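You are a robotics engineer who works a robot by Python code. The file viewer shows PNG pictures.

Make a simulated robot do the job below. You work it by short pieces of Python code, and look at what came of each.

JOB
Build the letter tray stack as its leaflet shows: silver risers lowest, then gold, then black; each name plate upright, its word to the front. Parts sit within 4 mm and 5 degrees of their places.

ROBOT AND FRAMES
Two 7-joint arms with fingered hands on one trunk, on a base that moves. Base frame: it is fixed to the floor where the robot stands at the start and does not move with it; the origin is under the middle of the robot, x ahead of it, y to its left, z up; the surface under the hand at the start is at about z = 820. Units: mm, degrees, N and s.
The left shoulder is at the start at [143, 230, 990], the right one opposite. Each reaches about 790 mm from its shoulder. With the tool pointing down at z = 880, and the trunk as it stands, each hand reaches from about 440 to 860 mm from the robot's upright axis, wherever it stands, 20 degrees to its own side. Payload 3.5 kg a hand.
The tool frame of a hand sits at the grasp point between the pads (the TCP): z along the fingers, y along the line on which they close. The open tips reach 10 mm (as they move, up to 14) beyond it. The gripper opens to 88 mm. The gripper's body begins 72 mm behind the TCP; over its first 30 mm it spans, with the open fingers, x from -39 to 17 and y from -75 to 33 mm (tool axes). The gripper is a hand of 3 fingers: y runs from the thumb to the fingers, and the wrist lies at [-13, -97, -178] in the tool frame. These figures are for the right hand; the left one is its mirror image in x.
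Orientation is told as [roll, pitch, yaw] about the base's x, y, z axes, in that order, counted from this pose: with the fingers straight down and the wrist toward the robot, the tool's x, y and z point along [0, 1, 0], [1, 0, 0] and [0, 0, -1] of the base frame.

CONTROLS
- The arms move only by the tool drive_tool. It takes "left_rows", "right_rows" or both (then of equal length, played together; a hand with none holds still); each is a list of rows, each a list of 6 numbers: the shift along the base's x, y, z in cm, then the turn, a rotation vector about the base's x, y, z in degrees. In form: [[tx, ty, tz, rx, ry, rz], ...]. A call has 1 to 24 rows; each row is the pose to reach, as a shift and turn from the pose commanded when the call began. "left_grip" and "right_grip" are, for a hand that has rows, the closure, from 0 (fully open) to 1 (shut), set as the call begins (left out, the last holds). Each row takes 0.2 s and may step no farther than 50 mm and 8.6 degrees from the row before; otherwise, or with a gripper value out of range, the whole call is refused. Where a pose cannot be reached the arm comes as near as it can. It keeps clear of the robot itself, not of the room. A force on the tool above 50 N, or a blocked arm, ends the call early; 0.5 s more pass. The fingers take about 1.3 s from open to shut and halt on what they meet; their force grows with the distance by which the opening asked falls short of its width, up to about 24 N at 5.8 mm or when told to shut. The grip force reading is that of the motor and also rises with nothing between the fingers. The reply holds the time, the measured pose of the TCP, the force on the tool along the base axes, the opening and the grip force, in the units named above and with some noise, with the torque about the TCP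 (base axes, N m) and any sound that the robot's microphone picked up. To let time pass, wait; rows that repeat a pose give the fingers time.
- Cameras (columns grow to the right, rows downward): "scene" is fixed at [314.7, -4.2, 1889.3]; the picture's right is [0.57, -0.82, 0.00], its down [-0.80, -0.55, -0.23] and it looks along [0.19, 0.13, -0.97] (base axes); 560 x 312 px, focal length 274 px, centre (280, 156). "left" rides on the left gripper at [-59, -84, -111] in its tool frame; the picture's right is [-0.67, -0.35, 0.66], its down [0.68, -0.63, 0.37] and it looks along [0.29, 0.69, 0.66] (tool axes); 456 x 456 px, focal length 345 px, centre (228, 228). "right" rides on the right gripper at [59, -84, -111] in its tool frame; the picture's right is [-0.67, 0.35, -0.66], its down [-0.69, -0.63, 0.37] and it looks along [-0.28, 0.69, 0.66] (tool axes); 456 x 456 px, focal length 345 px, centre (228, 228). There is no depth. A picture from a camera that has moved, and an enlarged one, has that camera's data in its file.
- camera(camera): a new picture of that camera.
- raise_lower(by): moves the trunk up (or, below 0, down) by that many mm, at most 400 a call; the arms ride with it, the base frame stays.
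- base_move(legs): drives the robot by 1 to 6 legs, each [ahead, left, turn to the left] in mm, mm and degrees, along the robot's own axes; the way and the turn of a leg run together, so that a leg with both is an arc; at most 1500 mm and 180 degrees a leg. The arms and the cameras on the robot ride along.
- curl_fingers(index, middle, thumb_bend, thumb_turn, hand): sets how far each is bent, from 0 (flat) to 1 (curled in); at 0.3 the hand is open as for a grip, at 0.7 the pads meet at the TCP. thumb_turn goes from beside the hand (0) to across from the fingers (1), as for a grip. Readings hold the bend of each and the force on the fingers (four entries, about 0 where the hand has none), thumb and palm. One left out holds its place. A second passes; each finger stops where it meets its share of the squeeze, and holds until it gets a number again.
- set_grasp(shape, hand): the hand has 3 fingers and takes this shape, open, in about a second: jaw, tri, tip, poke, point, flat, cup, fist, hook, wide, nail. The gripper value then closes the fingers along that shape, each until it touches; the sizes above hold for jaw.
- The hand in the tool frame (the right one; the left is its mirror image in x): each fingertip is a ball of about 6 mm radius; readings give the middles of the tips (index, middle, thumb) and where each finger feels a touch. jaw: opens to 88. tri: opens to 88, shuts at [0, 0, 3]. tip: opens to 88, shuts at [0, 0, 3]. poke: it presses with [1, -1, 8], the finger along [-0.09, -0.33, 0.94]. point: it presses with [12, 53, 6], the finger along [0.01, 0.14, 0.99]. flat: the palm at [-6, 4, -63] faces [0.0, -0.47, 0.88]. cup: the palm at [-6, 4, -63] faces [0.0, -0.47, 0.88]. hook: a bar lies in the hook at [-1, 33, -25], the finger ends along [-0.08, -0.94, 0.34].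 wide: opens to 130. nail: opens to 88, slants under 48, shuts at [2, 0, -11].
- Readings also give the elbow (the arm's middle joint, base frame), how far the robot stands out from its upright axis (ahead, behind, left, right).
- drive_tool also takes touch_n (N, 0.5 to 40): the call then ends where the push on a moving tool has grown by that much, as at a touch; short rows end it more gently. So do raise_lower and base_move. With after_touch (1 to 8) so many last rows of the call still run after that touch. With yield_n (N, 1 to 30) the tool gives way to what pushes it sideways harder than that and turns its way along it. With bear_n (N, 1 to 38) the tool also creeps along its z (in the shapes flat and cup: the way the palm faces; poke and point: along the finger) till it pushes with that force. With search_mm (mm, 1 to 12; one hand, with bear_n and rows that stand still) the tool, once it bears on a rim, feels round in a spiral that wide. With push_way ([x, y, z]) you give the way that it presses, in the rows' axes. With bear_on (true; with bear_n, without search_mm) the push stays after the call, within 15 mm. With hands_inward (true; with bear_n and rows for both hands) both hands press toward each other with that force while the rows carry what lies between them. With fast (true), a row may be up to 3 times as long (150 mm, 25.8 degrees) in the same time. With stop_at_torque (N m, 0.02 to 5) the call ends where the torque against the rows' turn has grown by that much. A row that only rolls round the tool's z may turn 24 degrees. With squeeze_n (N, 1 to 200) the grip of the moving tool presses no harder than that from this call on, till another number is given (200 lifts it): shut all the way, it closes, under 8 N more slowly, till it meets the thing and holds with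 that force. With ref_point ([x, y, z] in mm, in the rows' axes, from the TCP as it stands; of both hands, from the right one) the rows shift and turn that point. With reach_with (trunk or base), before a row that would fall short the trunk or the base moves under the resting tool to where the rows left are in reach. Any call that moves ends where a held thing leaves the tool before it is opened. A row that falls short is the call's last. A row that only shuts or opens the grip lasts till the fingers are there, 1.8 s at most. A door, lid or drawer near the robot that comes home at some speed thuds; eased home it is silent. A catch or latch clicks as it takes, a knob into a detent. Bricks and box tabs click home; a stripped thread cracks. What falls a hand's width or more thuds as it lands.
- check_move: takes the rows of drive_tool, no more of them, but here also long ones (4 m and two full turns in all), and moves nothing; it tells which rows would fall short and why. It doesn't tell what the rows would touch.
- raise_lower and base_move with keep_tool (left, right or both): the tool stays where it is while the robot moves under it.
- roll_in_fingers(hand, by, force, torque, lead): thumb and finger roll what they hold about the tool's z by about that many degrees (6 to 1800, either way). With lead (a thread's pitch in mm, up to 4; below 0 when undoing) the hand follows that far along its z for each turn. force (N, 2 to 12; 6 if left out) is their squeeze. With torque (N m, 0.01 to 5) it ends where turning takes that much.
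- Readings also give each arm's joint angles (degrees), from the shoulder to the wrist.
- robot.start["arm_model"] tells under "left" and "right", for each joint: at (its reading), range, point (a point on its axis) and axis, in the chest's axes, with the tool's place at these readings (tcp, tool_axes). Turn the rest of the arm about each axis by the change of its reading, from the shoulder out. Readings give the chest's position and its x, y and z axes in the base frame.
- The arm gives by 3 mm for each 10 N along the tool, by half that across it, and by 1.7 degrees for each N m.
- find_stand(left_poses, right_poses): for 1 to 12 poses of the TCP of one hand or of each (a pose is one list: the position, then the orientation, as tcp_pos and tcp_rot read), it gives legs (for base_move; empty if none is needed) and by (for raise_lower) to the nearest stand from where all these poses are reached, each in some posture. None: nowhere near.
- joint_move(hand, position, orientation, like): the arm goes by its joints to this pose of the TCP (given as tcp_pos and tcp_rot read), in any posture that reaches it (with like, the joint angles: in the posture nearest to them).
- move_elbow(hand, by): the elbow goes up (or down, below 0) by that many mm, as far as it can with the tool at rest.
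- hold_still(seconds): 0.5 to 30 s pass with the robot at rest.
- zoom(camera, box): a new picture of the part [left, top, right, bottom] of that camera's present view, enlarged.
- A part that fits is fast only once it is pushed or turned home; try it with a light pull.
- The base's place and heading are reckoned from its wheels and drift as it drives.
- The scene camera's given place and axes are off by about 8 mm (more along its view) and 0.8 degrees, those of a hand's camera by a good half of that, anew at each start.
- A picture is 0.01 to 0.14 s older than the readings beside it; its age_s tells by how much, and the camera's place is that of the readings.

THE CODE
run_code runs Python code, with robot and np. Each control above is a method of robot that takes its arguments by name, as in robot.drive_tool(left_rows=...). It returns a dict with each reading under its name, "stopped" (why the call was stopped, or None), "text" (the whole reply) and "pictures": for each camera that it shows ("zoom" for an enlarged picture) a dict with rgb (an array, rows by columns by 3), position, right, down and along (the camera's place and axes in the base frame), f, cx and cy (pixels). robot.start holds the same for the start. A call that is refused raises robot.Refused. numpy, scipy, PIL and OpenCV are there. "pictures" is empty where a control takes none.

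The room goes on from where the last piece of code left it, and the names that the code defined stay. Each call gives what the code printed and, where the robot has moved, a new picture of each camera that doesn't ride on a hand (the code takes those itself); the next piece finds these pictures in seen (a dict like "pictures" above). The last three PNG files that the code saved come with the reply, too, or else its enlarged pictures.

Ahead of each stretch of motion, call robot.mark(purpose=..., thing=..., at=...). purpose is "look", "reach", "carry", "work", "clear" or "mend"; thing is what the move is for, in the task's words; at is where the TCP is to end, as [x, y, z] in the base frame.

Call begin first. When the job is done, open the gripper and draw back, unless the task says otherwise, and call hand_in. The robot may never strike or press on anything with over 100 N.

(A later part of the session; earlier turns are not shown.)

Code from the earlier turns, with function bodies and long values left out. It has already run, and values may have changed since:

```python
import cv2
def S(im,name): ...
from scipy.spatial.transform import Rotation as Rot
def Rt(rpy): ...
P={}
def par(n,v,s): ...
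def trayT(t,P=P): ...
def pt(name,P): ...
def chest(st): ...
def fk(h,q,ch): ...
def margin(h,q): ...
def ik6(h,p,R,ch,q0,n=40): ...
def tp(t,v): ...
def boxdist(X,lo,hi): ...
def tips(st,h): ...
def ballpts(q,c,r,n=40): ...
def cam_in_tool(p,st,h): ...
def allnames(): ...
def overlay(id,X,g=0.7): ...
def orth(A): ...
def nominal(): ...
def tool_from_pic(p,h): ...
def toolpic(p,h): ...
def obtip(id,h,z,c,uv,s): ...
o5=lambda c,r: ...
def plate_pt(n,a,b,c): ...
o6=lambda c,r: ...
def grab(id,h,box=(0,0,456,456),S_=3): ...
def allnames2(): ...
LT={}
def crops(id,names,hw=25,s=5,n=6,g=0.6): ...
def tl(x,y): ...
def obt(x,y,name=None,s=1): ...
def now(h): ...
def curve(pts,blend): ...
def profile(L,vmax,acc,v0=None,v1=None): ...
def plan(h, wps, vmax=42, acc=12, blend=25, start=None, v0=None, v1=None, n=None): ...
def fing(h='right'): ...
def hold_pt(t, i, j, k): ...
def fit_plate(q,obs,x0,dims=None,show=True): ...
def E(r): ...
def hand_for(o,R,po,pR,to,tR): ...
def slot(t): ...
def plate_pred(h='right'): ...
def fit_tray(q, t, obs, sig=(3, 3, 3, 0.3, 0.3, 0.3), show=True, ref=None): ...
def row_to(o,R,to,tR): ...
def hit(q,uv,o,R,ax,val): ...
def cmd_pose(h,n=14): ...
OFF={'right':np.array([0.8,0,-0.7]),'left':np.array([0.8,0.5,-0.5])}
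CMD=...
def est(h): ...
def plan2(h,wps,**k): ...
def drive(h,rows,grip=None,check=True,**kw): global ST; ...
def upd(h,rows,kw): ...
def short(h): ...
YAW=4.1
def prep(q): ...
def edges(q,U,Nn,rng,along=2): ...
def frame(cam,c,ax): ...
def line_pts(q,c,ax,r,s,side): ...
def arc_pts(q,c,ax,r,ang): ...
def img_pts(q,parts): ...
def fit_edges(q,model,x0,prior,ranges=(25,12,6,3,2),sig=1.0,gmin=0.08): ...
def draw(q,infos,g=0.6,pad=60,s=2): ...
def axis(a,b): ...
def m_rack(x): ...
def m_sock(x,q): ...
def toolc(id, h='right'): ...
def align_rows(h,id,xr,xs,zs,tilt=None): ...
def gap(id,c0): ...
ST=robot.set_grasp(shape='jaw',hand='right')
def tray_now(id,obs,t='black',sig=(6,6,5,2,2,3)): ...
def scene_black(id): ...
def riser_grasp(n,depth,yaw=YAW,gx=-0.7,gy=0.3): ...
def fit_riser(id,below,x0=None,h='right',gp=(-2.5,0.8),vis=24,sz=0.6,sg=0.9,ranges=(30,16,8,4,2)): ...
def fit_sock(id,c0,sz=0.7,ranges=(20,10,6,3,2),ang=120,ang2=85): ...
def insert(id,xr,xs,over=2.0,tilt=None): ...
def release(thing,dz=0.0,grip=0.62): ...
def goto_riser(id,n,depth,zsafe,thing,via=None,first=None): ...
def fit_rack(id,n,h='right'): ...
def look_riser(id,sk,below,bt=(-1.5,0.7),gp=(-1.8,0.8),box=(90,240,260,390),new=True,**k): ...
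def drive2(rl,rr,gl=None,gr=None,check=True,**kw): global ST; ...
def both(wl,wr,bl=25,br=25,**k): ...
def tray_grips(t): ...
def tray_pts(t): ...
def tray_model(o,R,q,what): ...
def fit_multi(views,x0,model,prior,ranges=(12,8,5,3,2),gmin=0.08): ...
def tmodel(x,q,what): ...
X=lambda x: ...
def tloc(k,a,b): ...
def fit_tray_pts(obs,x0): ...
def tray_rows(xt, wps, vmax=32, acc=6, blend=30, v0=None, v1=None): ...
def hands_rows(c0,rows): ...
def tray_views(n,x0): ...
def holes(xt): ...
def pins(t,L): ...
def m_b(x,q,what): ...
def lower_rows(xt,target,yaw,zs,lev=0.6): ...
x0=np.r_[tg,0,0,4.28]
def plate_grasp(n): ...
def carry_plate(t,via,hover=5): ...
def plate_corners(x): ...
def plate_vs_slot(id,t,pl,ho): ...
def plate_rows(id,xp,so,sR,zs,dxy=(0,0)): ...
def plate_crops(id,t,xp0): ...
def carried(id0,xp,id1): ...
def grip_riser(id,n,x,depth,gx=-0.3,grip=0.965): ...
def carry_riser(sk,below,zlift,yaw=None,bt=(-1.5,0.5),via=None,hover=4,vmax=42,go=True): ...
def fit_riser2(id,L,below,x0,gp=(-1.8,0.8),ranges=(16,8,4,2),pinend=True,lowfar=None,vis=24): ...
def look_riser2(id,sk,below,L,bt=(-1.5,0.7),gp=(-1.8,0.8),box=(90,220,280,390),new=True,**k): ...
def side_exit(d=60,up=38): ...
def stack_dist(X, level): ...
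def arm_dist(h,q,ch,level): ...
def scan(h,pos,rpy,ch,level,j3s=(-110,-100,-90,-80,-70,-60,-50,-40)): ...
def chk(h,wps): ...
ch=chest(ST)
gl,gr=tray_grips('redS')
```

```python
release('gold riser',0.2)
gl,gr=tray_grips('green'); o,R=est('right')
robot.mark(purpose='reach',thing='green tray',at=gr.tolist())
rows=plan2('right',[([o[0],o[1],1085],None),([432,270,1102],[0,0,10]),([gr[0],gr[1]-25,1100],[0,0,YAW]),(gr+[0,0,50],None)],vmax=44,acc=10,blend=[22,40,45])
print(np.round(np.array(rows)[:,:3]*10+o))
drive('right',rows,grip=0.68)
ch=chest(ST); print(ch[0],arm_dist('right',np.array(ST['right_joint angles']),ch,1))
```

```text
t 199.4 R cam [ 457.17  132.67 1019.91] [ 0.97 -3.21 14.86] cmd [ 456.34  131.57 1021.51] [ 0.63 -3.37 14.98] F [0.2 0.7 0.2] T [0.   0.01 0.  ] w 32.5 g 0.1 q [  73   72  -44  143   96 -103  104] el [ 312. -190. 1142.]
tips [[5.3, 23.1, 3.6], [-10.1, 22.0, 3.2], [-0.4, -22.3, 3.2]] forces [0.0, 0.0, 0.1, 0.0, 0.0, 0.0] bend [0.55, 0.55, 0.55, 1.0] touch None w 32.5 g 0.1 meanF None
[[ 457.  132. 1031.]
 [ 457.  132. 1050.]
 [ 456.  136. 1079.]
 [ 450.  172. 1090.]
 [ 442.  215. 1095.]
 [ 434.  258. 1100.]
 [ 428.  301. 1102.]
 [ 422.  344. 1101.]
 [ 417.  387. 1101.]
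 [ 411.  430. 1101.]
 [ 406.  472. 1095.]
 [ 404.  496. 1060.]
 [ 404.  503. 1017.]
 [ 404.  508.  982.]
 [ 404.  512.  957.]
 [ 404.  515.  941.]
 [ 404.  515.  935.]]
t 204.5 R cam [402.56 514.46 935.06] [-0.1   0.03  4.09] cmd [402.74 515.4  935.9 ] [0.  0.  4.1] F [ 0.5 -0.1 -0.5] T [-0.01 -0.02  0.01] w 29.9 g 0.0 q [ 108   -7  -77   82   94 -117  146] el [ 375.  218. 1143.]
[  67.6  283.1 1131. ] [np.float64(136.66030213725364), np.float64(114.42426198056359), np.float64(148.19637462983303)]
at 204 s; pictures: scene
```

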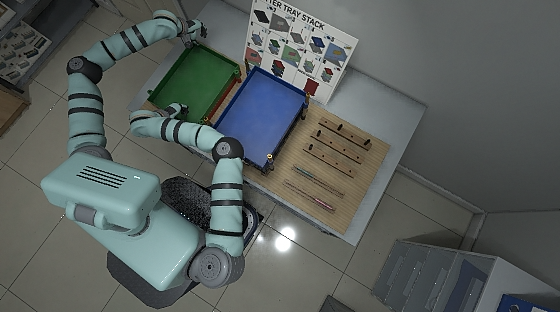

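```python
grab('R52','right',(0,0,456,456),2); grab('L52','left',(0,0,456,456),2)
X=tray_pts('green')
S(overlay('R52',X),'r.png'); S(overlay('L52',X),'l.png')
```

```text
R52 tcp from cam [402.56 514.46 935.06] [-0.1   0.03  4.09]
L52 tcp from cam [703.11 654.64 948.68] [-0.23 -0.08  3.96]
at 204 s; pictures: r.png, l.png
```

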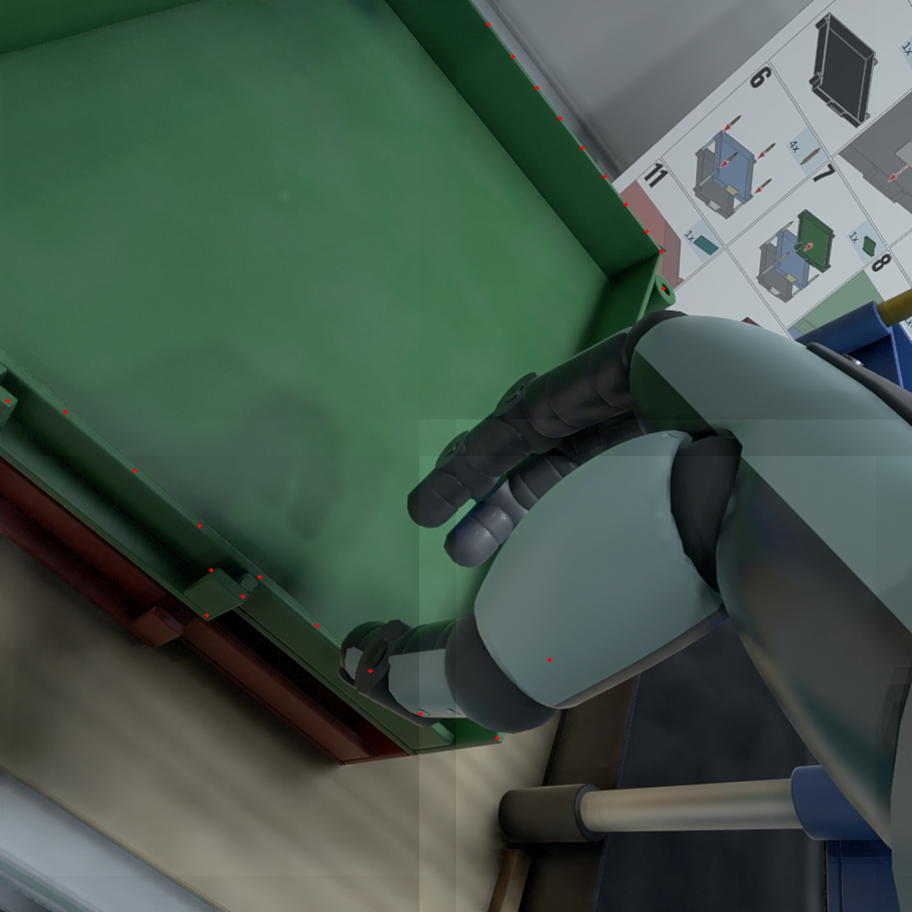

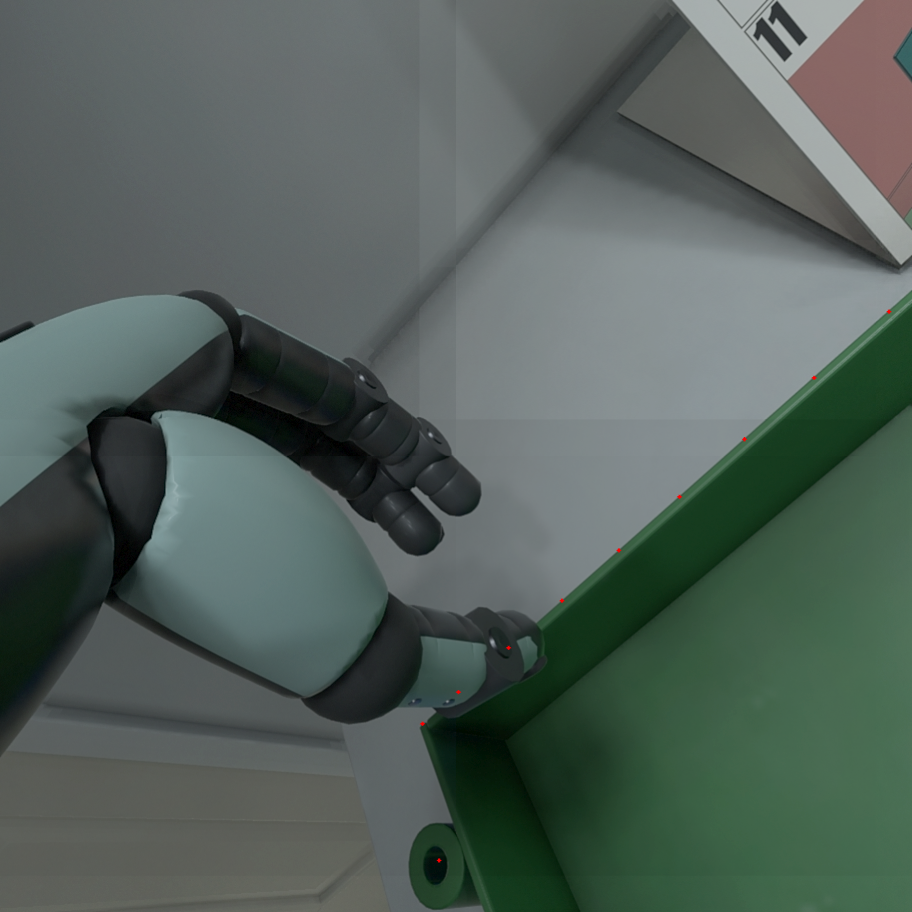

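```python
print(est('left')[0],est('right')[0],OFF,ST['left_tcp_pos'],ST['right_tcp_pos'],gl,gr)
robot.mark(purpose='reach',thing='green tray',at=gr.tolist())
rl,rr=both([(gl,[0,0,YAW])],[(gr,[0,0,YAW])],vmax=20,acc=6)
print(len(rl))
drive2(rl,rr,touch_n=6)
assert not ST['stopped']
z=[[0,0,0,0,0,0]]*10
drive2(z,z,1.0,1.0,check=False,squeeze_n=15); fing('left'); fing('right')
print(arm_dist('right',np.array(ST['right_joint angles']),chest(ST),1))
```

```text
[706.26 653.59 948.7 ] [403.54 515.4  935.2 ] {'right': array([ 0.8,  0. , -0.7]), 'left': array([ 0.8,  0.5, -0.5])} [705.2, 654.3, 948.8] [403.6, 517.3, 934.5] [706.26 653.59 898.7 ] [403.53 515.4  885.2 ]
6
t 207.1 L cam [703.79 654.51 899.1 ] [-0.19 -0.    4.1 ] cmd [705.46 653.09 899.2 ] [0.  0.  4.1] F [0.4 0.2 0.4] T [-0.01  0.03  0.01] w 28.4 g 0.1 q [ 75  68 -70  74  86 -56  50] el [ 331.  733. 1126.]
t 207.1 R cam [402.11 514.7  884.84] [-0.1  -0.02  4.04] cmd [402.74 515.4  885.9 ] [0.  0.  4.1] F [1.  0.1 0.9] T [ 0.   -0.01  0.03] w 29.9 g 0.1 q [ 106   -9  -85   80   89 -109  146] el [ 372.  224. 1129.]
t 211.6 L cam [703.62 652.53 898.51] [-0.3  -0.08  4.04] cmd [705.46 653.09 899.2 ] [0.  0.  4.1] F [ 0.7 -0.7 -0.3] T [-0.01 -0.02  0.05] w 0.0 g 15.2 q [ 75  68 -70  74  86 -56  50] el [ 332.  736. 1126.]
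t 211.6 R cam [402.92 516.63 884.23] [-0.01 -0.08  4.27] cmd [402.74 515.4  885.9 ] [0.  0.  4.1] F [-0.9 -0.6 -1. ] T [ 0.02 -0.01  0.04] w 0.0 g 14.8 q [ 105   -9  -85   80   89 -109  146] el [ 372.  224. 1129.]
tips [[-4.6, 3.4, 3.6], [9.0, 4.0, 2.2], [0.1, -7.2, 2.4]] forces [11.8, 2.7, 0.0, 0.1, 13.4, 0.0] bend [0.7, 0.71, 0.69, 1.0] touch [[-5.0, 0.8, 4.1], [9.8, 0.5, 2.2], [0.2, -2.3, 1.5]] w 0.0 g 15.2 meanF [0.79, -0.05, 0.02]
tips [[6.8, 1.5, 1.7], [-10.9, 2.4, 3.3], [0.9, -7.4, 2.2]] forces [7.3, 6.9, 0.0, 0.0, 15.4, 0.1] bend [0.71, 0.71, 0.67, 1.0] touch [[7.2, -2.4, 1.3], [-10.6, -2.1, 3.4], [1.0, -4.2, 2.1]] w 0.0 g 14.8 meanF [-0.34, -0.21, 0.04]
[np.float64(130.78708230514167), np.float64(100.29204661500484), np.float64(147.2448678628205)]
at 212 s; pictures: scene
```

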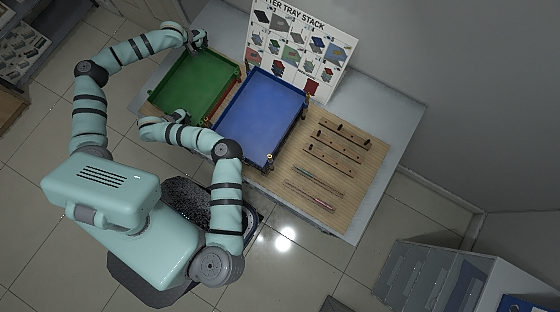

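```python
o,Rg=trayT('green'); xt=np.r_[o,0,0,P['green'][2]]; tg=trayT('greenS')[0]; print(xt,tg)
robot.mark(purpose='carry',thing='green tray',at=tray_grips('greenS')[1].tolist())
rl,rr=tray_rows(xt,[([o[0],o[1],1098],None),([tg[0],tg[1],1096],[0,0,P['black'][2]]),([tg[0],tg[1],1087],None)],vmax=34,acc=6,blend=[36,8],v0=4)
print(len(rl)); print(np.round(np.array(rr)[:,:3]*10+est('right')[0]))
drive2(rl,rr); fing('left'); fing('right')
x0=np.r_[tg[0],tg[1],1087-3,1.8,0.7,P['black'][2]]
tray_views('53',x0)
```

```text
[554.94 584.5  867.7    0.     0.     4.13] [ 572.7  265.5 1048.5]
22
[[ 404.  515.  889.]
 [ 404.  515.  899.]
 [ 404.  515.  914.]
 [ 404.  515.  935.]
 [ 404.  515.  962.]
 [ 404.  515.  995.]
 [ 404.  515. 1027.]
 [ 404.  515. 1060.]
 [ 404.  514. 1092.]
 [ 405.  492. 1114.]
 [ 407.  459. 1115.]
 [ 409.  427. 1115.]
 [ 410.  394. 1115.]
 [ 412.  362. 1115.]
 [ 414.  329. 1114.]
 [ 416.  296. 1114.]
 [ 418.  264. 1114.]
 [ 419.  238. 1114.]
 [ 420.  217. 1114.]
 [ 421.  202. 1113.]
 [ 421.  196. 1108.]
 [ 421.  196. 1104.]]
NOT MOVED: right hand would fall short: row 7, 8, 9 (row 7: the arm would meet the robot's body; short by 8.0 mm and 0.0 degrees; another posture of the arm reaches the last pose; with reach_with the robot looks for a place from which the rows are in reach)
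left fingertips at the last pose, as now bent (base frame): [[726.0, 330.0, 1114.0], [726.0, 345.0, 1116.0], [716.0, 334.0, 1116.0]]
right fingertips at the last pose, as now bent (base frame): [[422.0, 203.0, 1103.0], [423.0, 185.0, 1102.0], [413.0, 196.0, 1103.0]]
Traceback (most recent call last):
  File "code126", line 5, in <module>
    drive2(rl,rr); fing('left'); fing('right')
    ~~~~~~^^^^^^^
  File "code85", line 7, in drive2
    if 'every row is in reach' not in t: print('NOT MOVED:',t); raise RuntimeError('short')
                                                                ^^^^^^^^^^^^^^^^^^^^^^^^^^^
RuntimeError: short
at 212 s; pictures: scene
```

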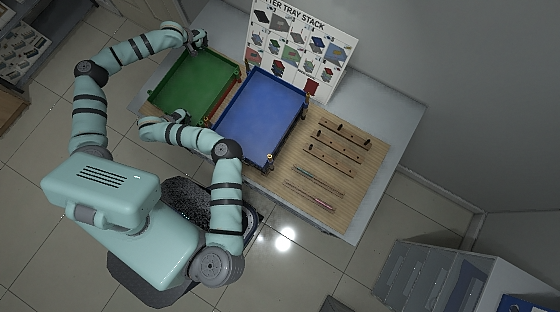

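```python
for dx,dy in[(10,-5),(18,-10),(25,-15),(35,-15)]:
    rl,rr=tray_rows(xt,[([o[0],o[1],o[2]+45],None),([o[0]+dx,o[1]+dy*0.8,1010],None),([o[0]+dx,o[1]+dy,1098],None),([tg[0],tg[1],1096],[0,0,P['black'][2]]),([tg[0],tg[1],1087],None)],vmax=34,acc=6,blend=[20,30,34,8],v0=4)
    print(dx,dy,len(rl),robot.check_move(left_rows=rl,right_rows=rr)['text'][:250].split('\n')[0])
```

```text
10 -5 22 right hand would fall short: row 8, 9 (row 8: the arm would meet the robot's body; short by 18.0 mm and 0.0 degrees; another posture of the arm reaches the last pose; with reach_with the robot looks for a place from which the rows are in reach)
18 -10 22 right hand would fall short: row 9 (row 9: the arm would meet the robot's body; short by 20.0 mm and 0.0 degrees; another posture of the arm reaches the last pose; with reach_with the robot looks for a place from which the rows are in reach)
25 -15 22 every row is in reach
35 -15 22 every row is in reach
at 212 s; pictures: scene
```

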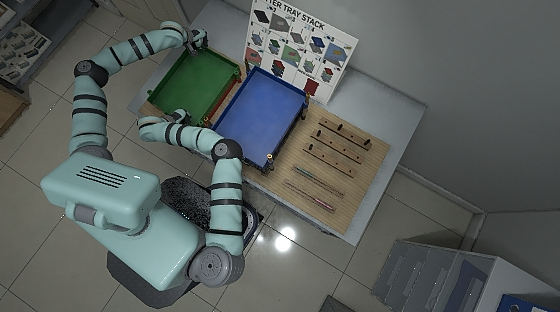

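```python
dx,dy=42,-15
rl,rr=tray_rows(xt,[([o[0],o[1],o[2]+45],None),([o[0]+dx,o[1]+dy*0.8,1010],None),([o[0]+dx,o[1]+dy,1100],None),([tg[0],tg[1],1096],[0,0,P['black'][2]]),([tg[0],tg[1],1087],None)],vmax=34,acc=6,blend=[20,30,32,8],v0=4)
print(np.round(np.array(rr)[:,:3]*10+o))
drive2(rl,rr); fing('left'); fing('right')
x0=np.r_[tg[0],tg[1],1087-3,1.8,0.7,P['black'][2]]
tray_views('53',x0)
```

```text
[[ 555.  584.  872.]
 [ 555.  584.  881.]
 [ 555.  584.  896.]
 [ 558.  584.  917.]
 [ 568.  581.  942.]
 [ 580.  577.  972.]
 [ 592.  574. 1002.]
 [ 597.  572. 1034.]
 [ 597.  571. 1066.]
 [ 596.  558. 1095.]
 [ 594.  527. 1099.]
 [ 591.  494. 1099.]
 [ 588.  462. 1099.]
 [ 586.  430. 1098.]
 [ 583.  397. 1098.]
 [ 581.  365. 1097.]
 [ 578.  333. 1097.]
 [ 576.  306. 1097.]
 [ 575.  286. 1096.]
 [ 573.  271. 1096.]
 [ 573.  265. 1090.]
 [ 573.  265. 1087.]]
t 217.2 L cam [ 721.68  333.09 1118.26] [-0.12  0.08  4.14] cmd [ 723.04  334.48 1118.5 ] [0.   0.   4.25] F [ 1.4 -0.3 -3. ] T [-0.03  0.01  0.04] w 0.0 g 14.5 q [113  33 -75  56 102 -93  80] el [ 413.  529. 1238.]
t 217.2 R cam [ 420.44  195.87 1103.83] [-0.05  0.01  4.15] cmd [ 420.68  196.01 1105.2 ] [0.   0.   4.25] F [-1.1 -0.6 -2. ] T [ 0.01  0.   -0.01] w 0.0 g 14.7 q [ 110   61  -58  137  126 -121  138] el [ 364. -105. 1258.]
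tips [[-4.6, 3.4, 3.6], [8.5, 4.6, 2.9], [0.8, -7.0, 2.0]] forces [12.1, 2.2, 0.1, 0.0, 13.5, 0.0] bend [0.7, 0.71, 0.69, 1.0] touch [[-4.6, -0.1, 2.9], [9.3, 0.6, 3.0], [1.2, -3.1, 1.3]] w 0.0 g 14.5 meanF None
tips [[6.8, 1.5, 1.7], [-10.9, 2.4, 3.3], [1.0, -8.4, 1.7]] forces [7.3, 7.2, 0.0, 0.0, 15.3, 0.0] bend [0.72, 0.71, 0.67, 1.0] touch [[7.5, -2.6, 1.5], [-10.9, -1.8, 2.9], [-0.7, -4.8, 1.9]] w 0.0 g 14.7 meanF None
R53 tcp from cam [ 420.44  195.87 1103.83] [-0.05  0.01  4.15]
L53 tcp from cam [ 721.68  333.09 1118.26] [-0.12  0.08  4.14]
at 217 s; pictures: scene, o1.png, r.png, l.png
```

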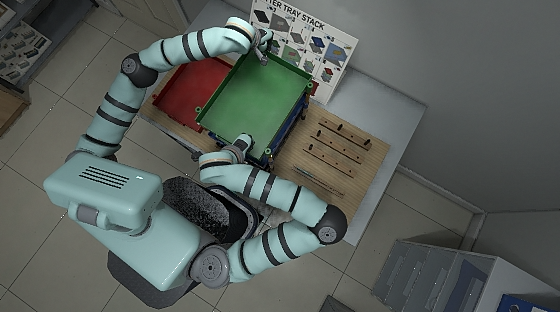

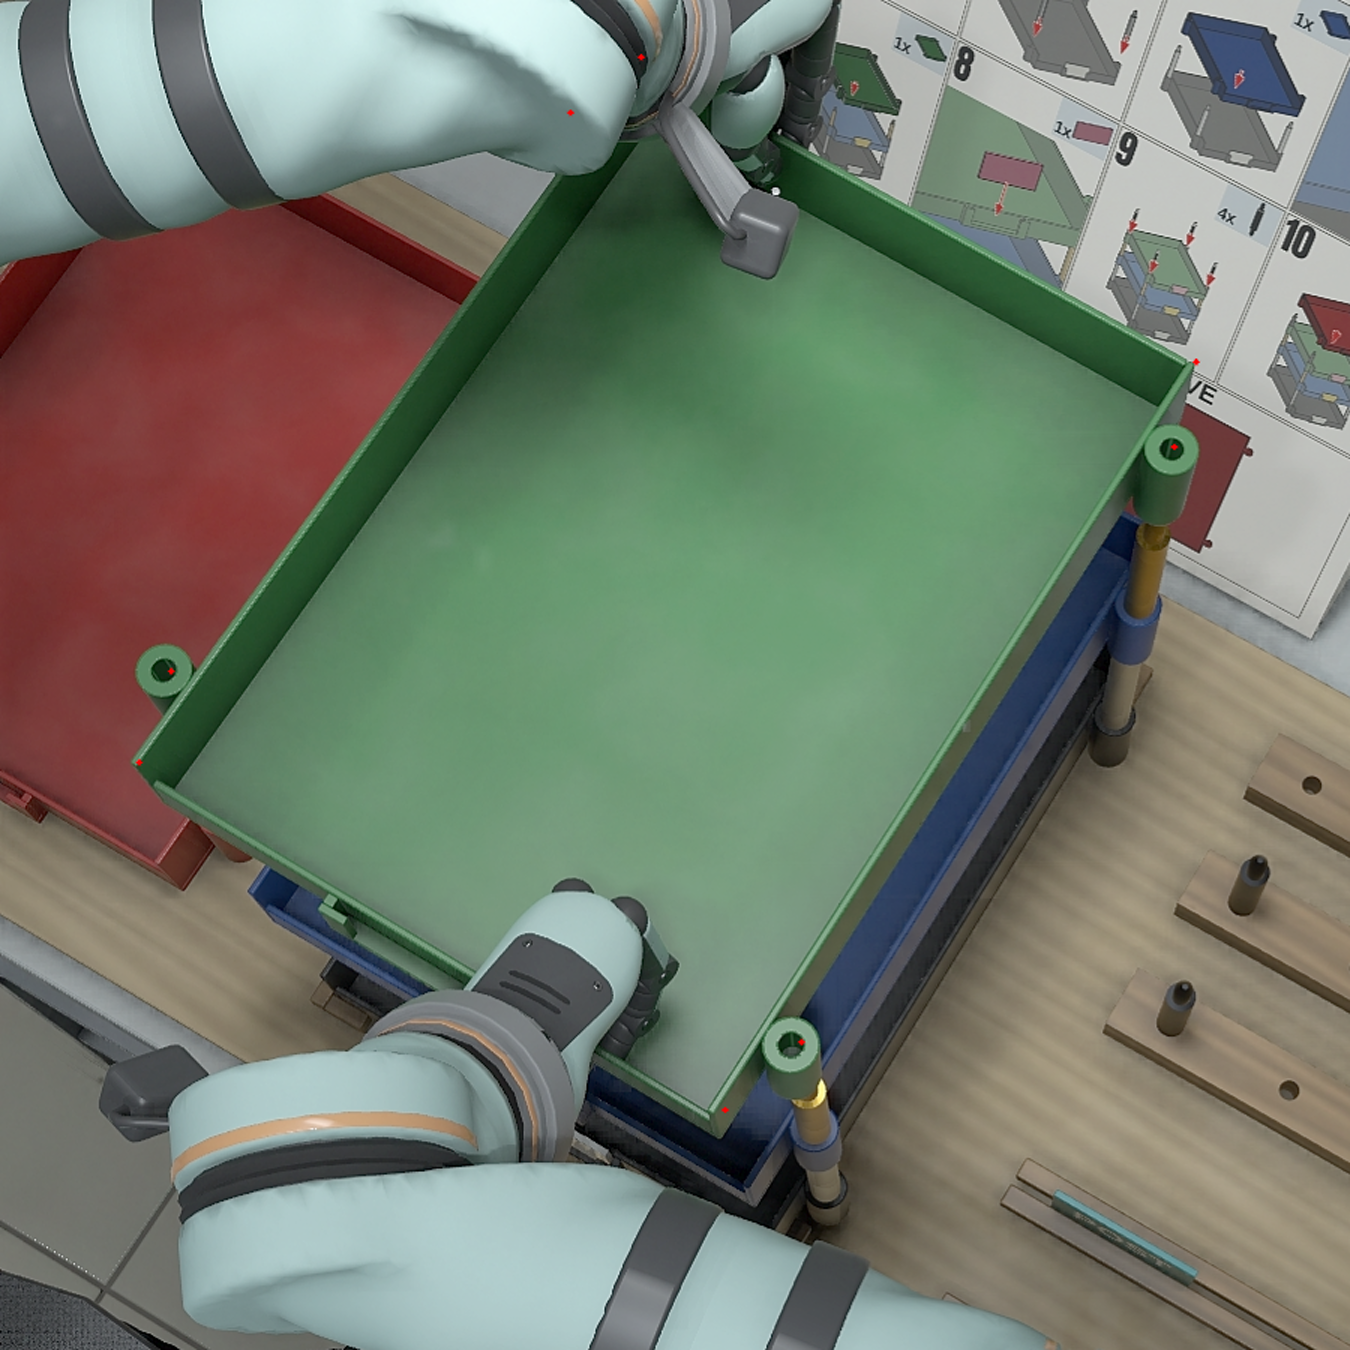

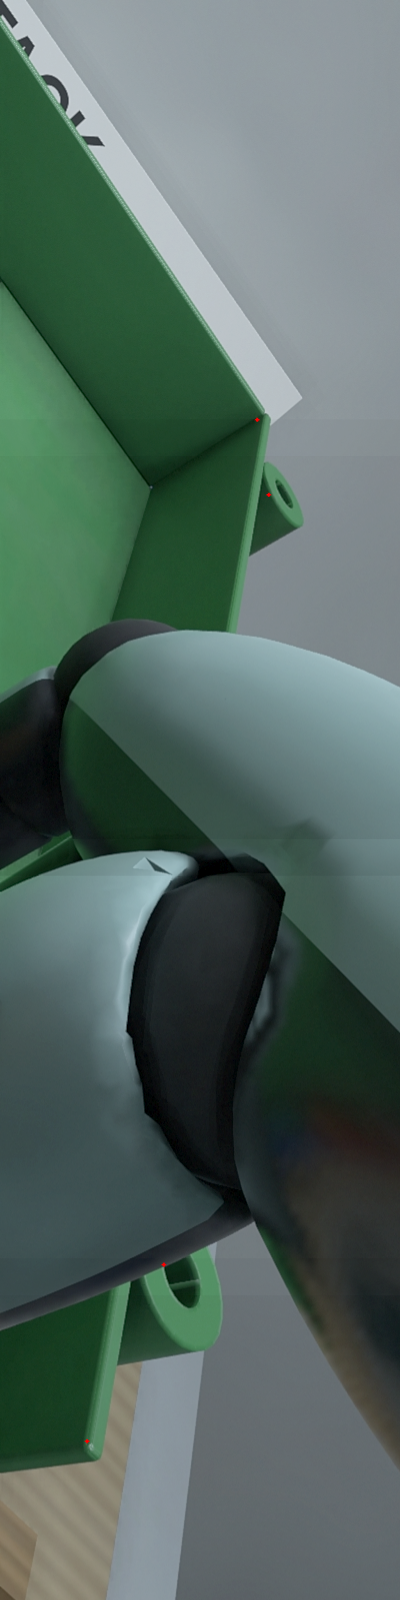

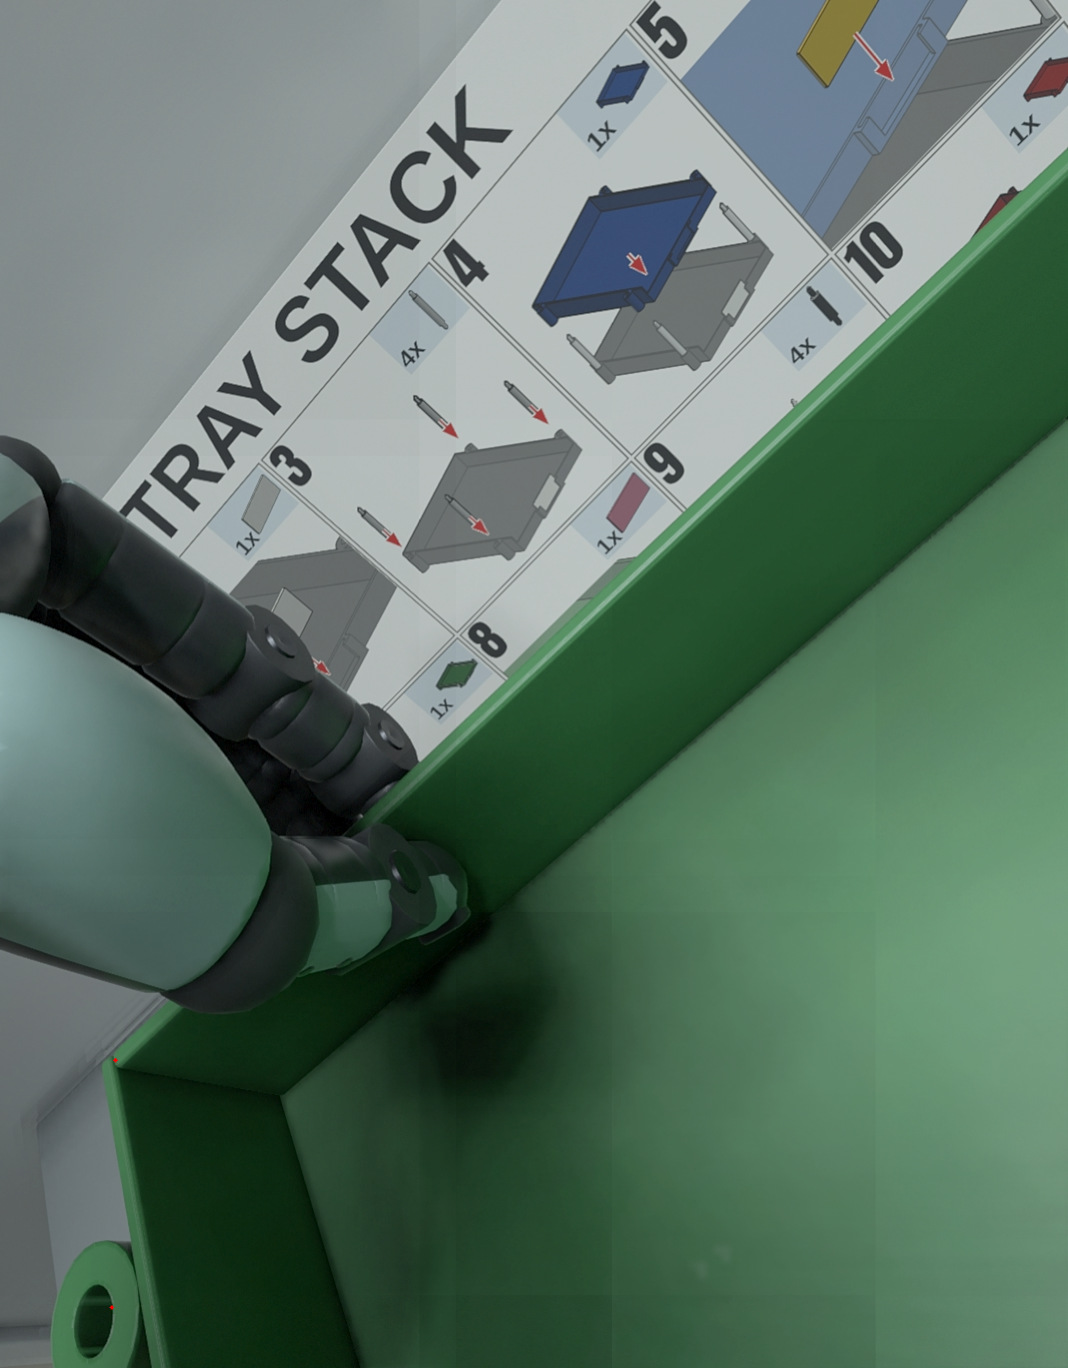

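```python
a=crops('Z53',[(781,299),(527,696),(109,447),(794,242),(89,509),(480,742)],hw=25,s=5,n=6); LZ=dict(LT)
b=crops('R53',[(284,493),(266,414),(182,1280),(94,1452)],hw=62,s=2,n=6); LR=dict(LT)
c=crops('L53',[(93,1305),(107,1058)],hw=62,s=2,n=6); LL=dict(LT)
S(a,'a.png'); S(b,'b.png'); S(c,'c.png')
```

```text
at 217 s; pictures: a.png, b.png, c.png
```

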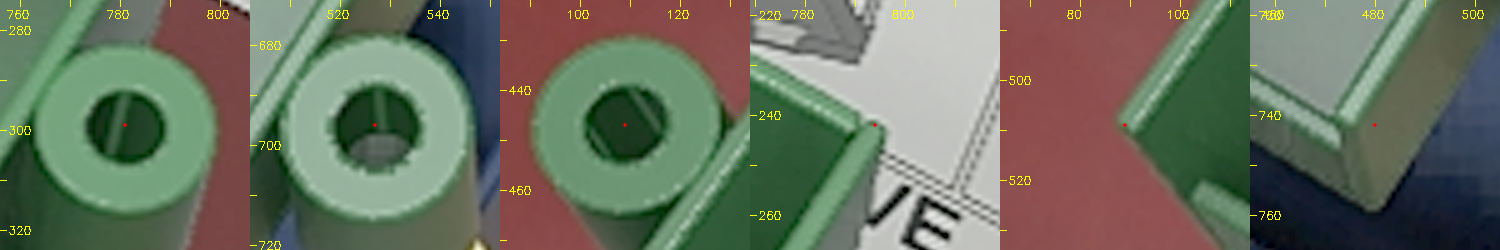

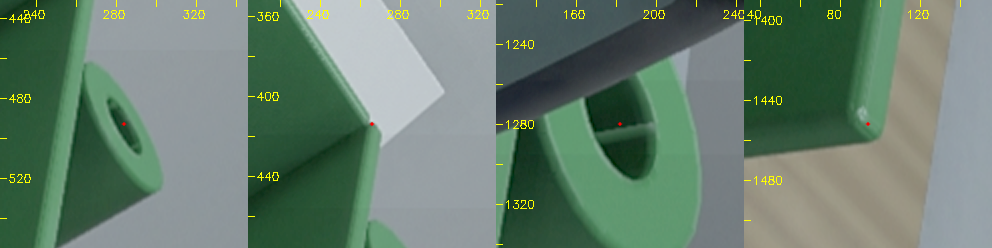

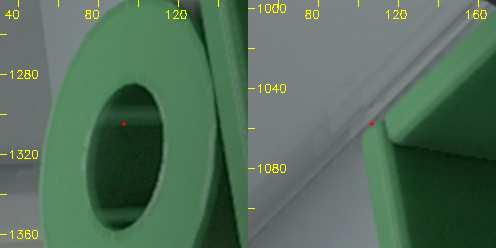

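```python
obs=[]
LT.update(LZ); obs+=[('Z53',tloc('s',1,-1),tl(125.5,127.5),0.6),('Z53',tloc('s',-1,-1),tl(377,128),0.6),('Z53',tloc('s',-1,1),tl(626,125),0.6)]
LT.update(LR); obs+=[('R53',tloc('s',1,-1),tl(124,126),1.5),('R53',tloc('s',-1,-1),tl(619,122),2.5),('R53',tloc('c',1,-1),tl(375,126),4),('R53',tloc('c',-1,-1),tl(872,132),6)]
LT.update(LL); obs+=[('L53',tloc('s',1,1),tl(126,157),2),('L53',tloc('c',1,1),tl(368,128),6)]
xt=fit_tray_pts(obs,x0)
print(holes(xt)-pins('blueS',62))
X=[xt[:3]+E(xt[3:6])@tloc('s',a,b) for a in(1,-1) for b in(1,-1)]+[pt(('sock','blueS',a,-1),P)+[0,0,z] for a in(1,-1) for z in(0,62,78)]
im=overlay('Z53',X); S(np.hstack([cv2.resize(im[270:470,700:850],None,fx=4,fy=4,interpolation=cv2.INTER_CUBIC),cv2.resize(im[650:850,460:610],None,fx=4,fy=4,interpolation=cv2.INTER_CUBIC)]),'a.png')
```

```text
tray [ 570.29  265.62 1087.11    1.37    0.6     3.85] sd [0.25 0.29 0.54 0.21 0.1  0.06] cam shifts [-0.11  0.33  0.65 -0.47 -0.36 -0.13] res [ 0.1 -0.2  0.6  0.5 -0.8 -0.2 -0.  -0.2 -0.7 -0.7  1.1  0.8  0.8  0.8  0.5 -0.3 -0.7  1.1 -0.1  0.4  0.8 -0.6 -0.4 -0.2]
[[-1.38 -0.79 24.32]
 [-3.32 -0.85 18.39]
 [-1.5   1.09 26.95]
 [-3.44  1.02 21.02]]
at 217 s; pictures: a.png
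```

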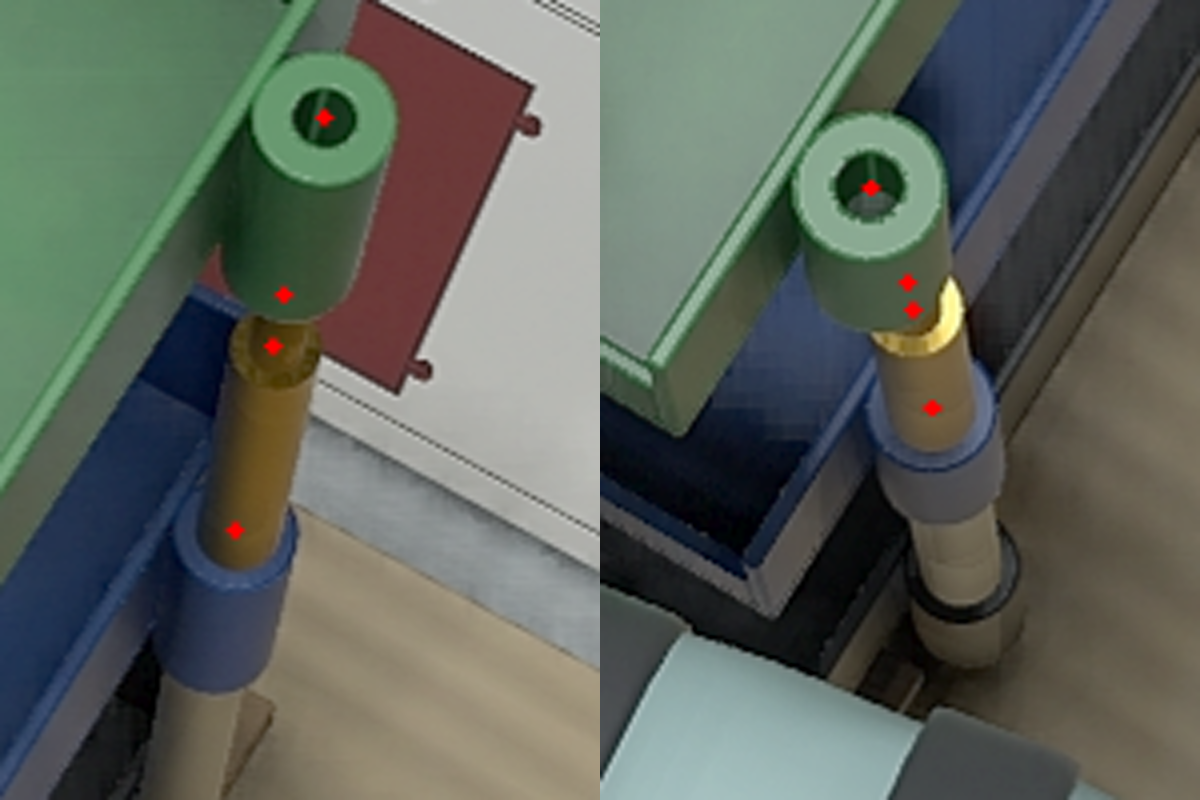

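```python
tg2=tg+[0.5,-0.2,0]
rl,rr=lower_rows(xt,tg2,P['black'][2],[(0.5,35),(1,29),(1,24),(1,20),(1,17),(1,14),(1,11),(1,8),(1,5),(1,2),(1,0),(1,-2.5)])
zl,zr=CMD['left'][0][2],CMD['right'][0][2]
drive2(rl,rr,touch_n=5); fing('left'); fing('right'); print(CMD['left'][0][2]-zl,CMD['right'][0][2]-zr,rl[-1],rr[-1])
tray_views('54',np.r_[tg,0,0,P['black'][2]])
```

```text
t 220.4 L cam [ 723.17  335.84 1081.4 ] [-0.69 -0.41  4.71] cmd [ 724.68  336.14 1080.18] [-0.82 -0.36  4.69] F [ 1.2  0.4 -1.2] T [ 0.01 -0.04 -0.02] w 0.0 g 15.1 q [109  34 -76  60  97 -89  83] el [ 416.  542. 1222.]
  STOP: stopped in row 12 (right hand): the force on the tool changed by as much as was asked; the commanded pose now lies on the row's line, as far along as the tool got
t 220.4 R cam [ 424.1   195.96 1066.96] [-0.81 -0.35  4.86] cmd [ 423.92  194.86 1067.04] [-0.82 -0.36  4.69] F [-2.  -0.4  0.4] T [ 0.04 -0.01  0.02] w 0.0 g 14.8 q [ 103   59  -60  140  118 -122  140] el [ 375. -105. 1228.]
  STOP: stopped in row 12 (right hand): the force on the tool changed by as much as was asked; the commanded pose now lies on the row's line, as far along as the tool got
tips [[-4.6, 3.4, 3.6], [8.5, 4.6, 2.9], [-0.8, -7.3, 1.8]] forces [11.8, 2.5, 0.0, 0.0, 13.1, 0.0] bend [0.7, 0.71, 0.69, 1.0] touch [[-5.2, 0.2, 3.6], [8.9, 0.0, 2.4], [0.1, -3.0, 2.5]] w 0.0 g 15.1 meanF None
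tips [[6.8, 0.7, 1.9], [-10.9, 1.8, 3.8], [0.0, -9.5, 1.9]] forces [7.4, 7.5, 0.0, 0.1, 16.3, 0.0] bend [0.72, 0.71, 0.67, 1.0] touch [[7.4, -1.8, 1.7], [-11.2, -1.7, 2.7], [-0.1, -4.3, 2.3]] w 0.0 g 14.8 meanF None
-38.321736259488716 -38.16073644953303 [0.214, 0.128, -4.096, -0.792, -0.419, 0.438] [0.332, -0.121, -4.123, -0.792, -0.419, 0.438]
R54 tcp from cam [ 424.1   195.96 1066.96] [-0.81 -0.35  4.86]
L54 tcp from cam [ 723.17  335.84 1081.4 ] [-0.69 -0.41  4.71]
at 220 s; pictures: scene, o1.png, r.png, l.png
```

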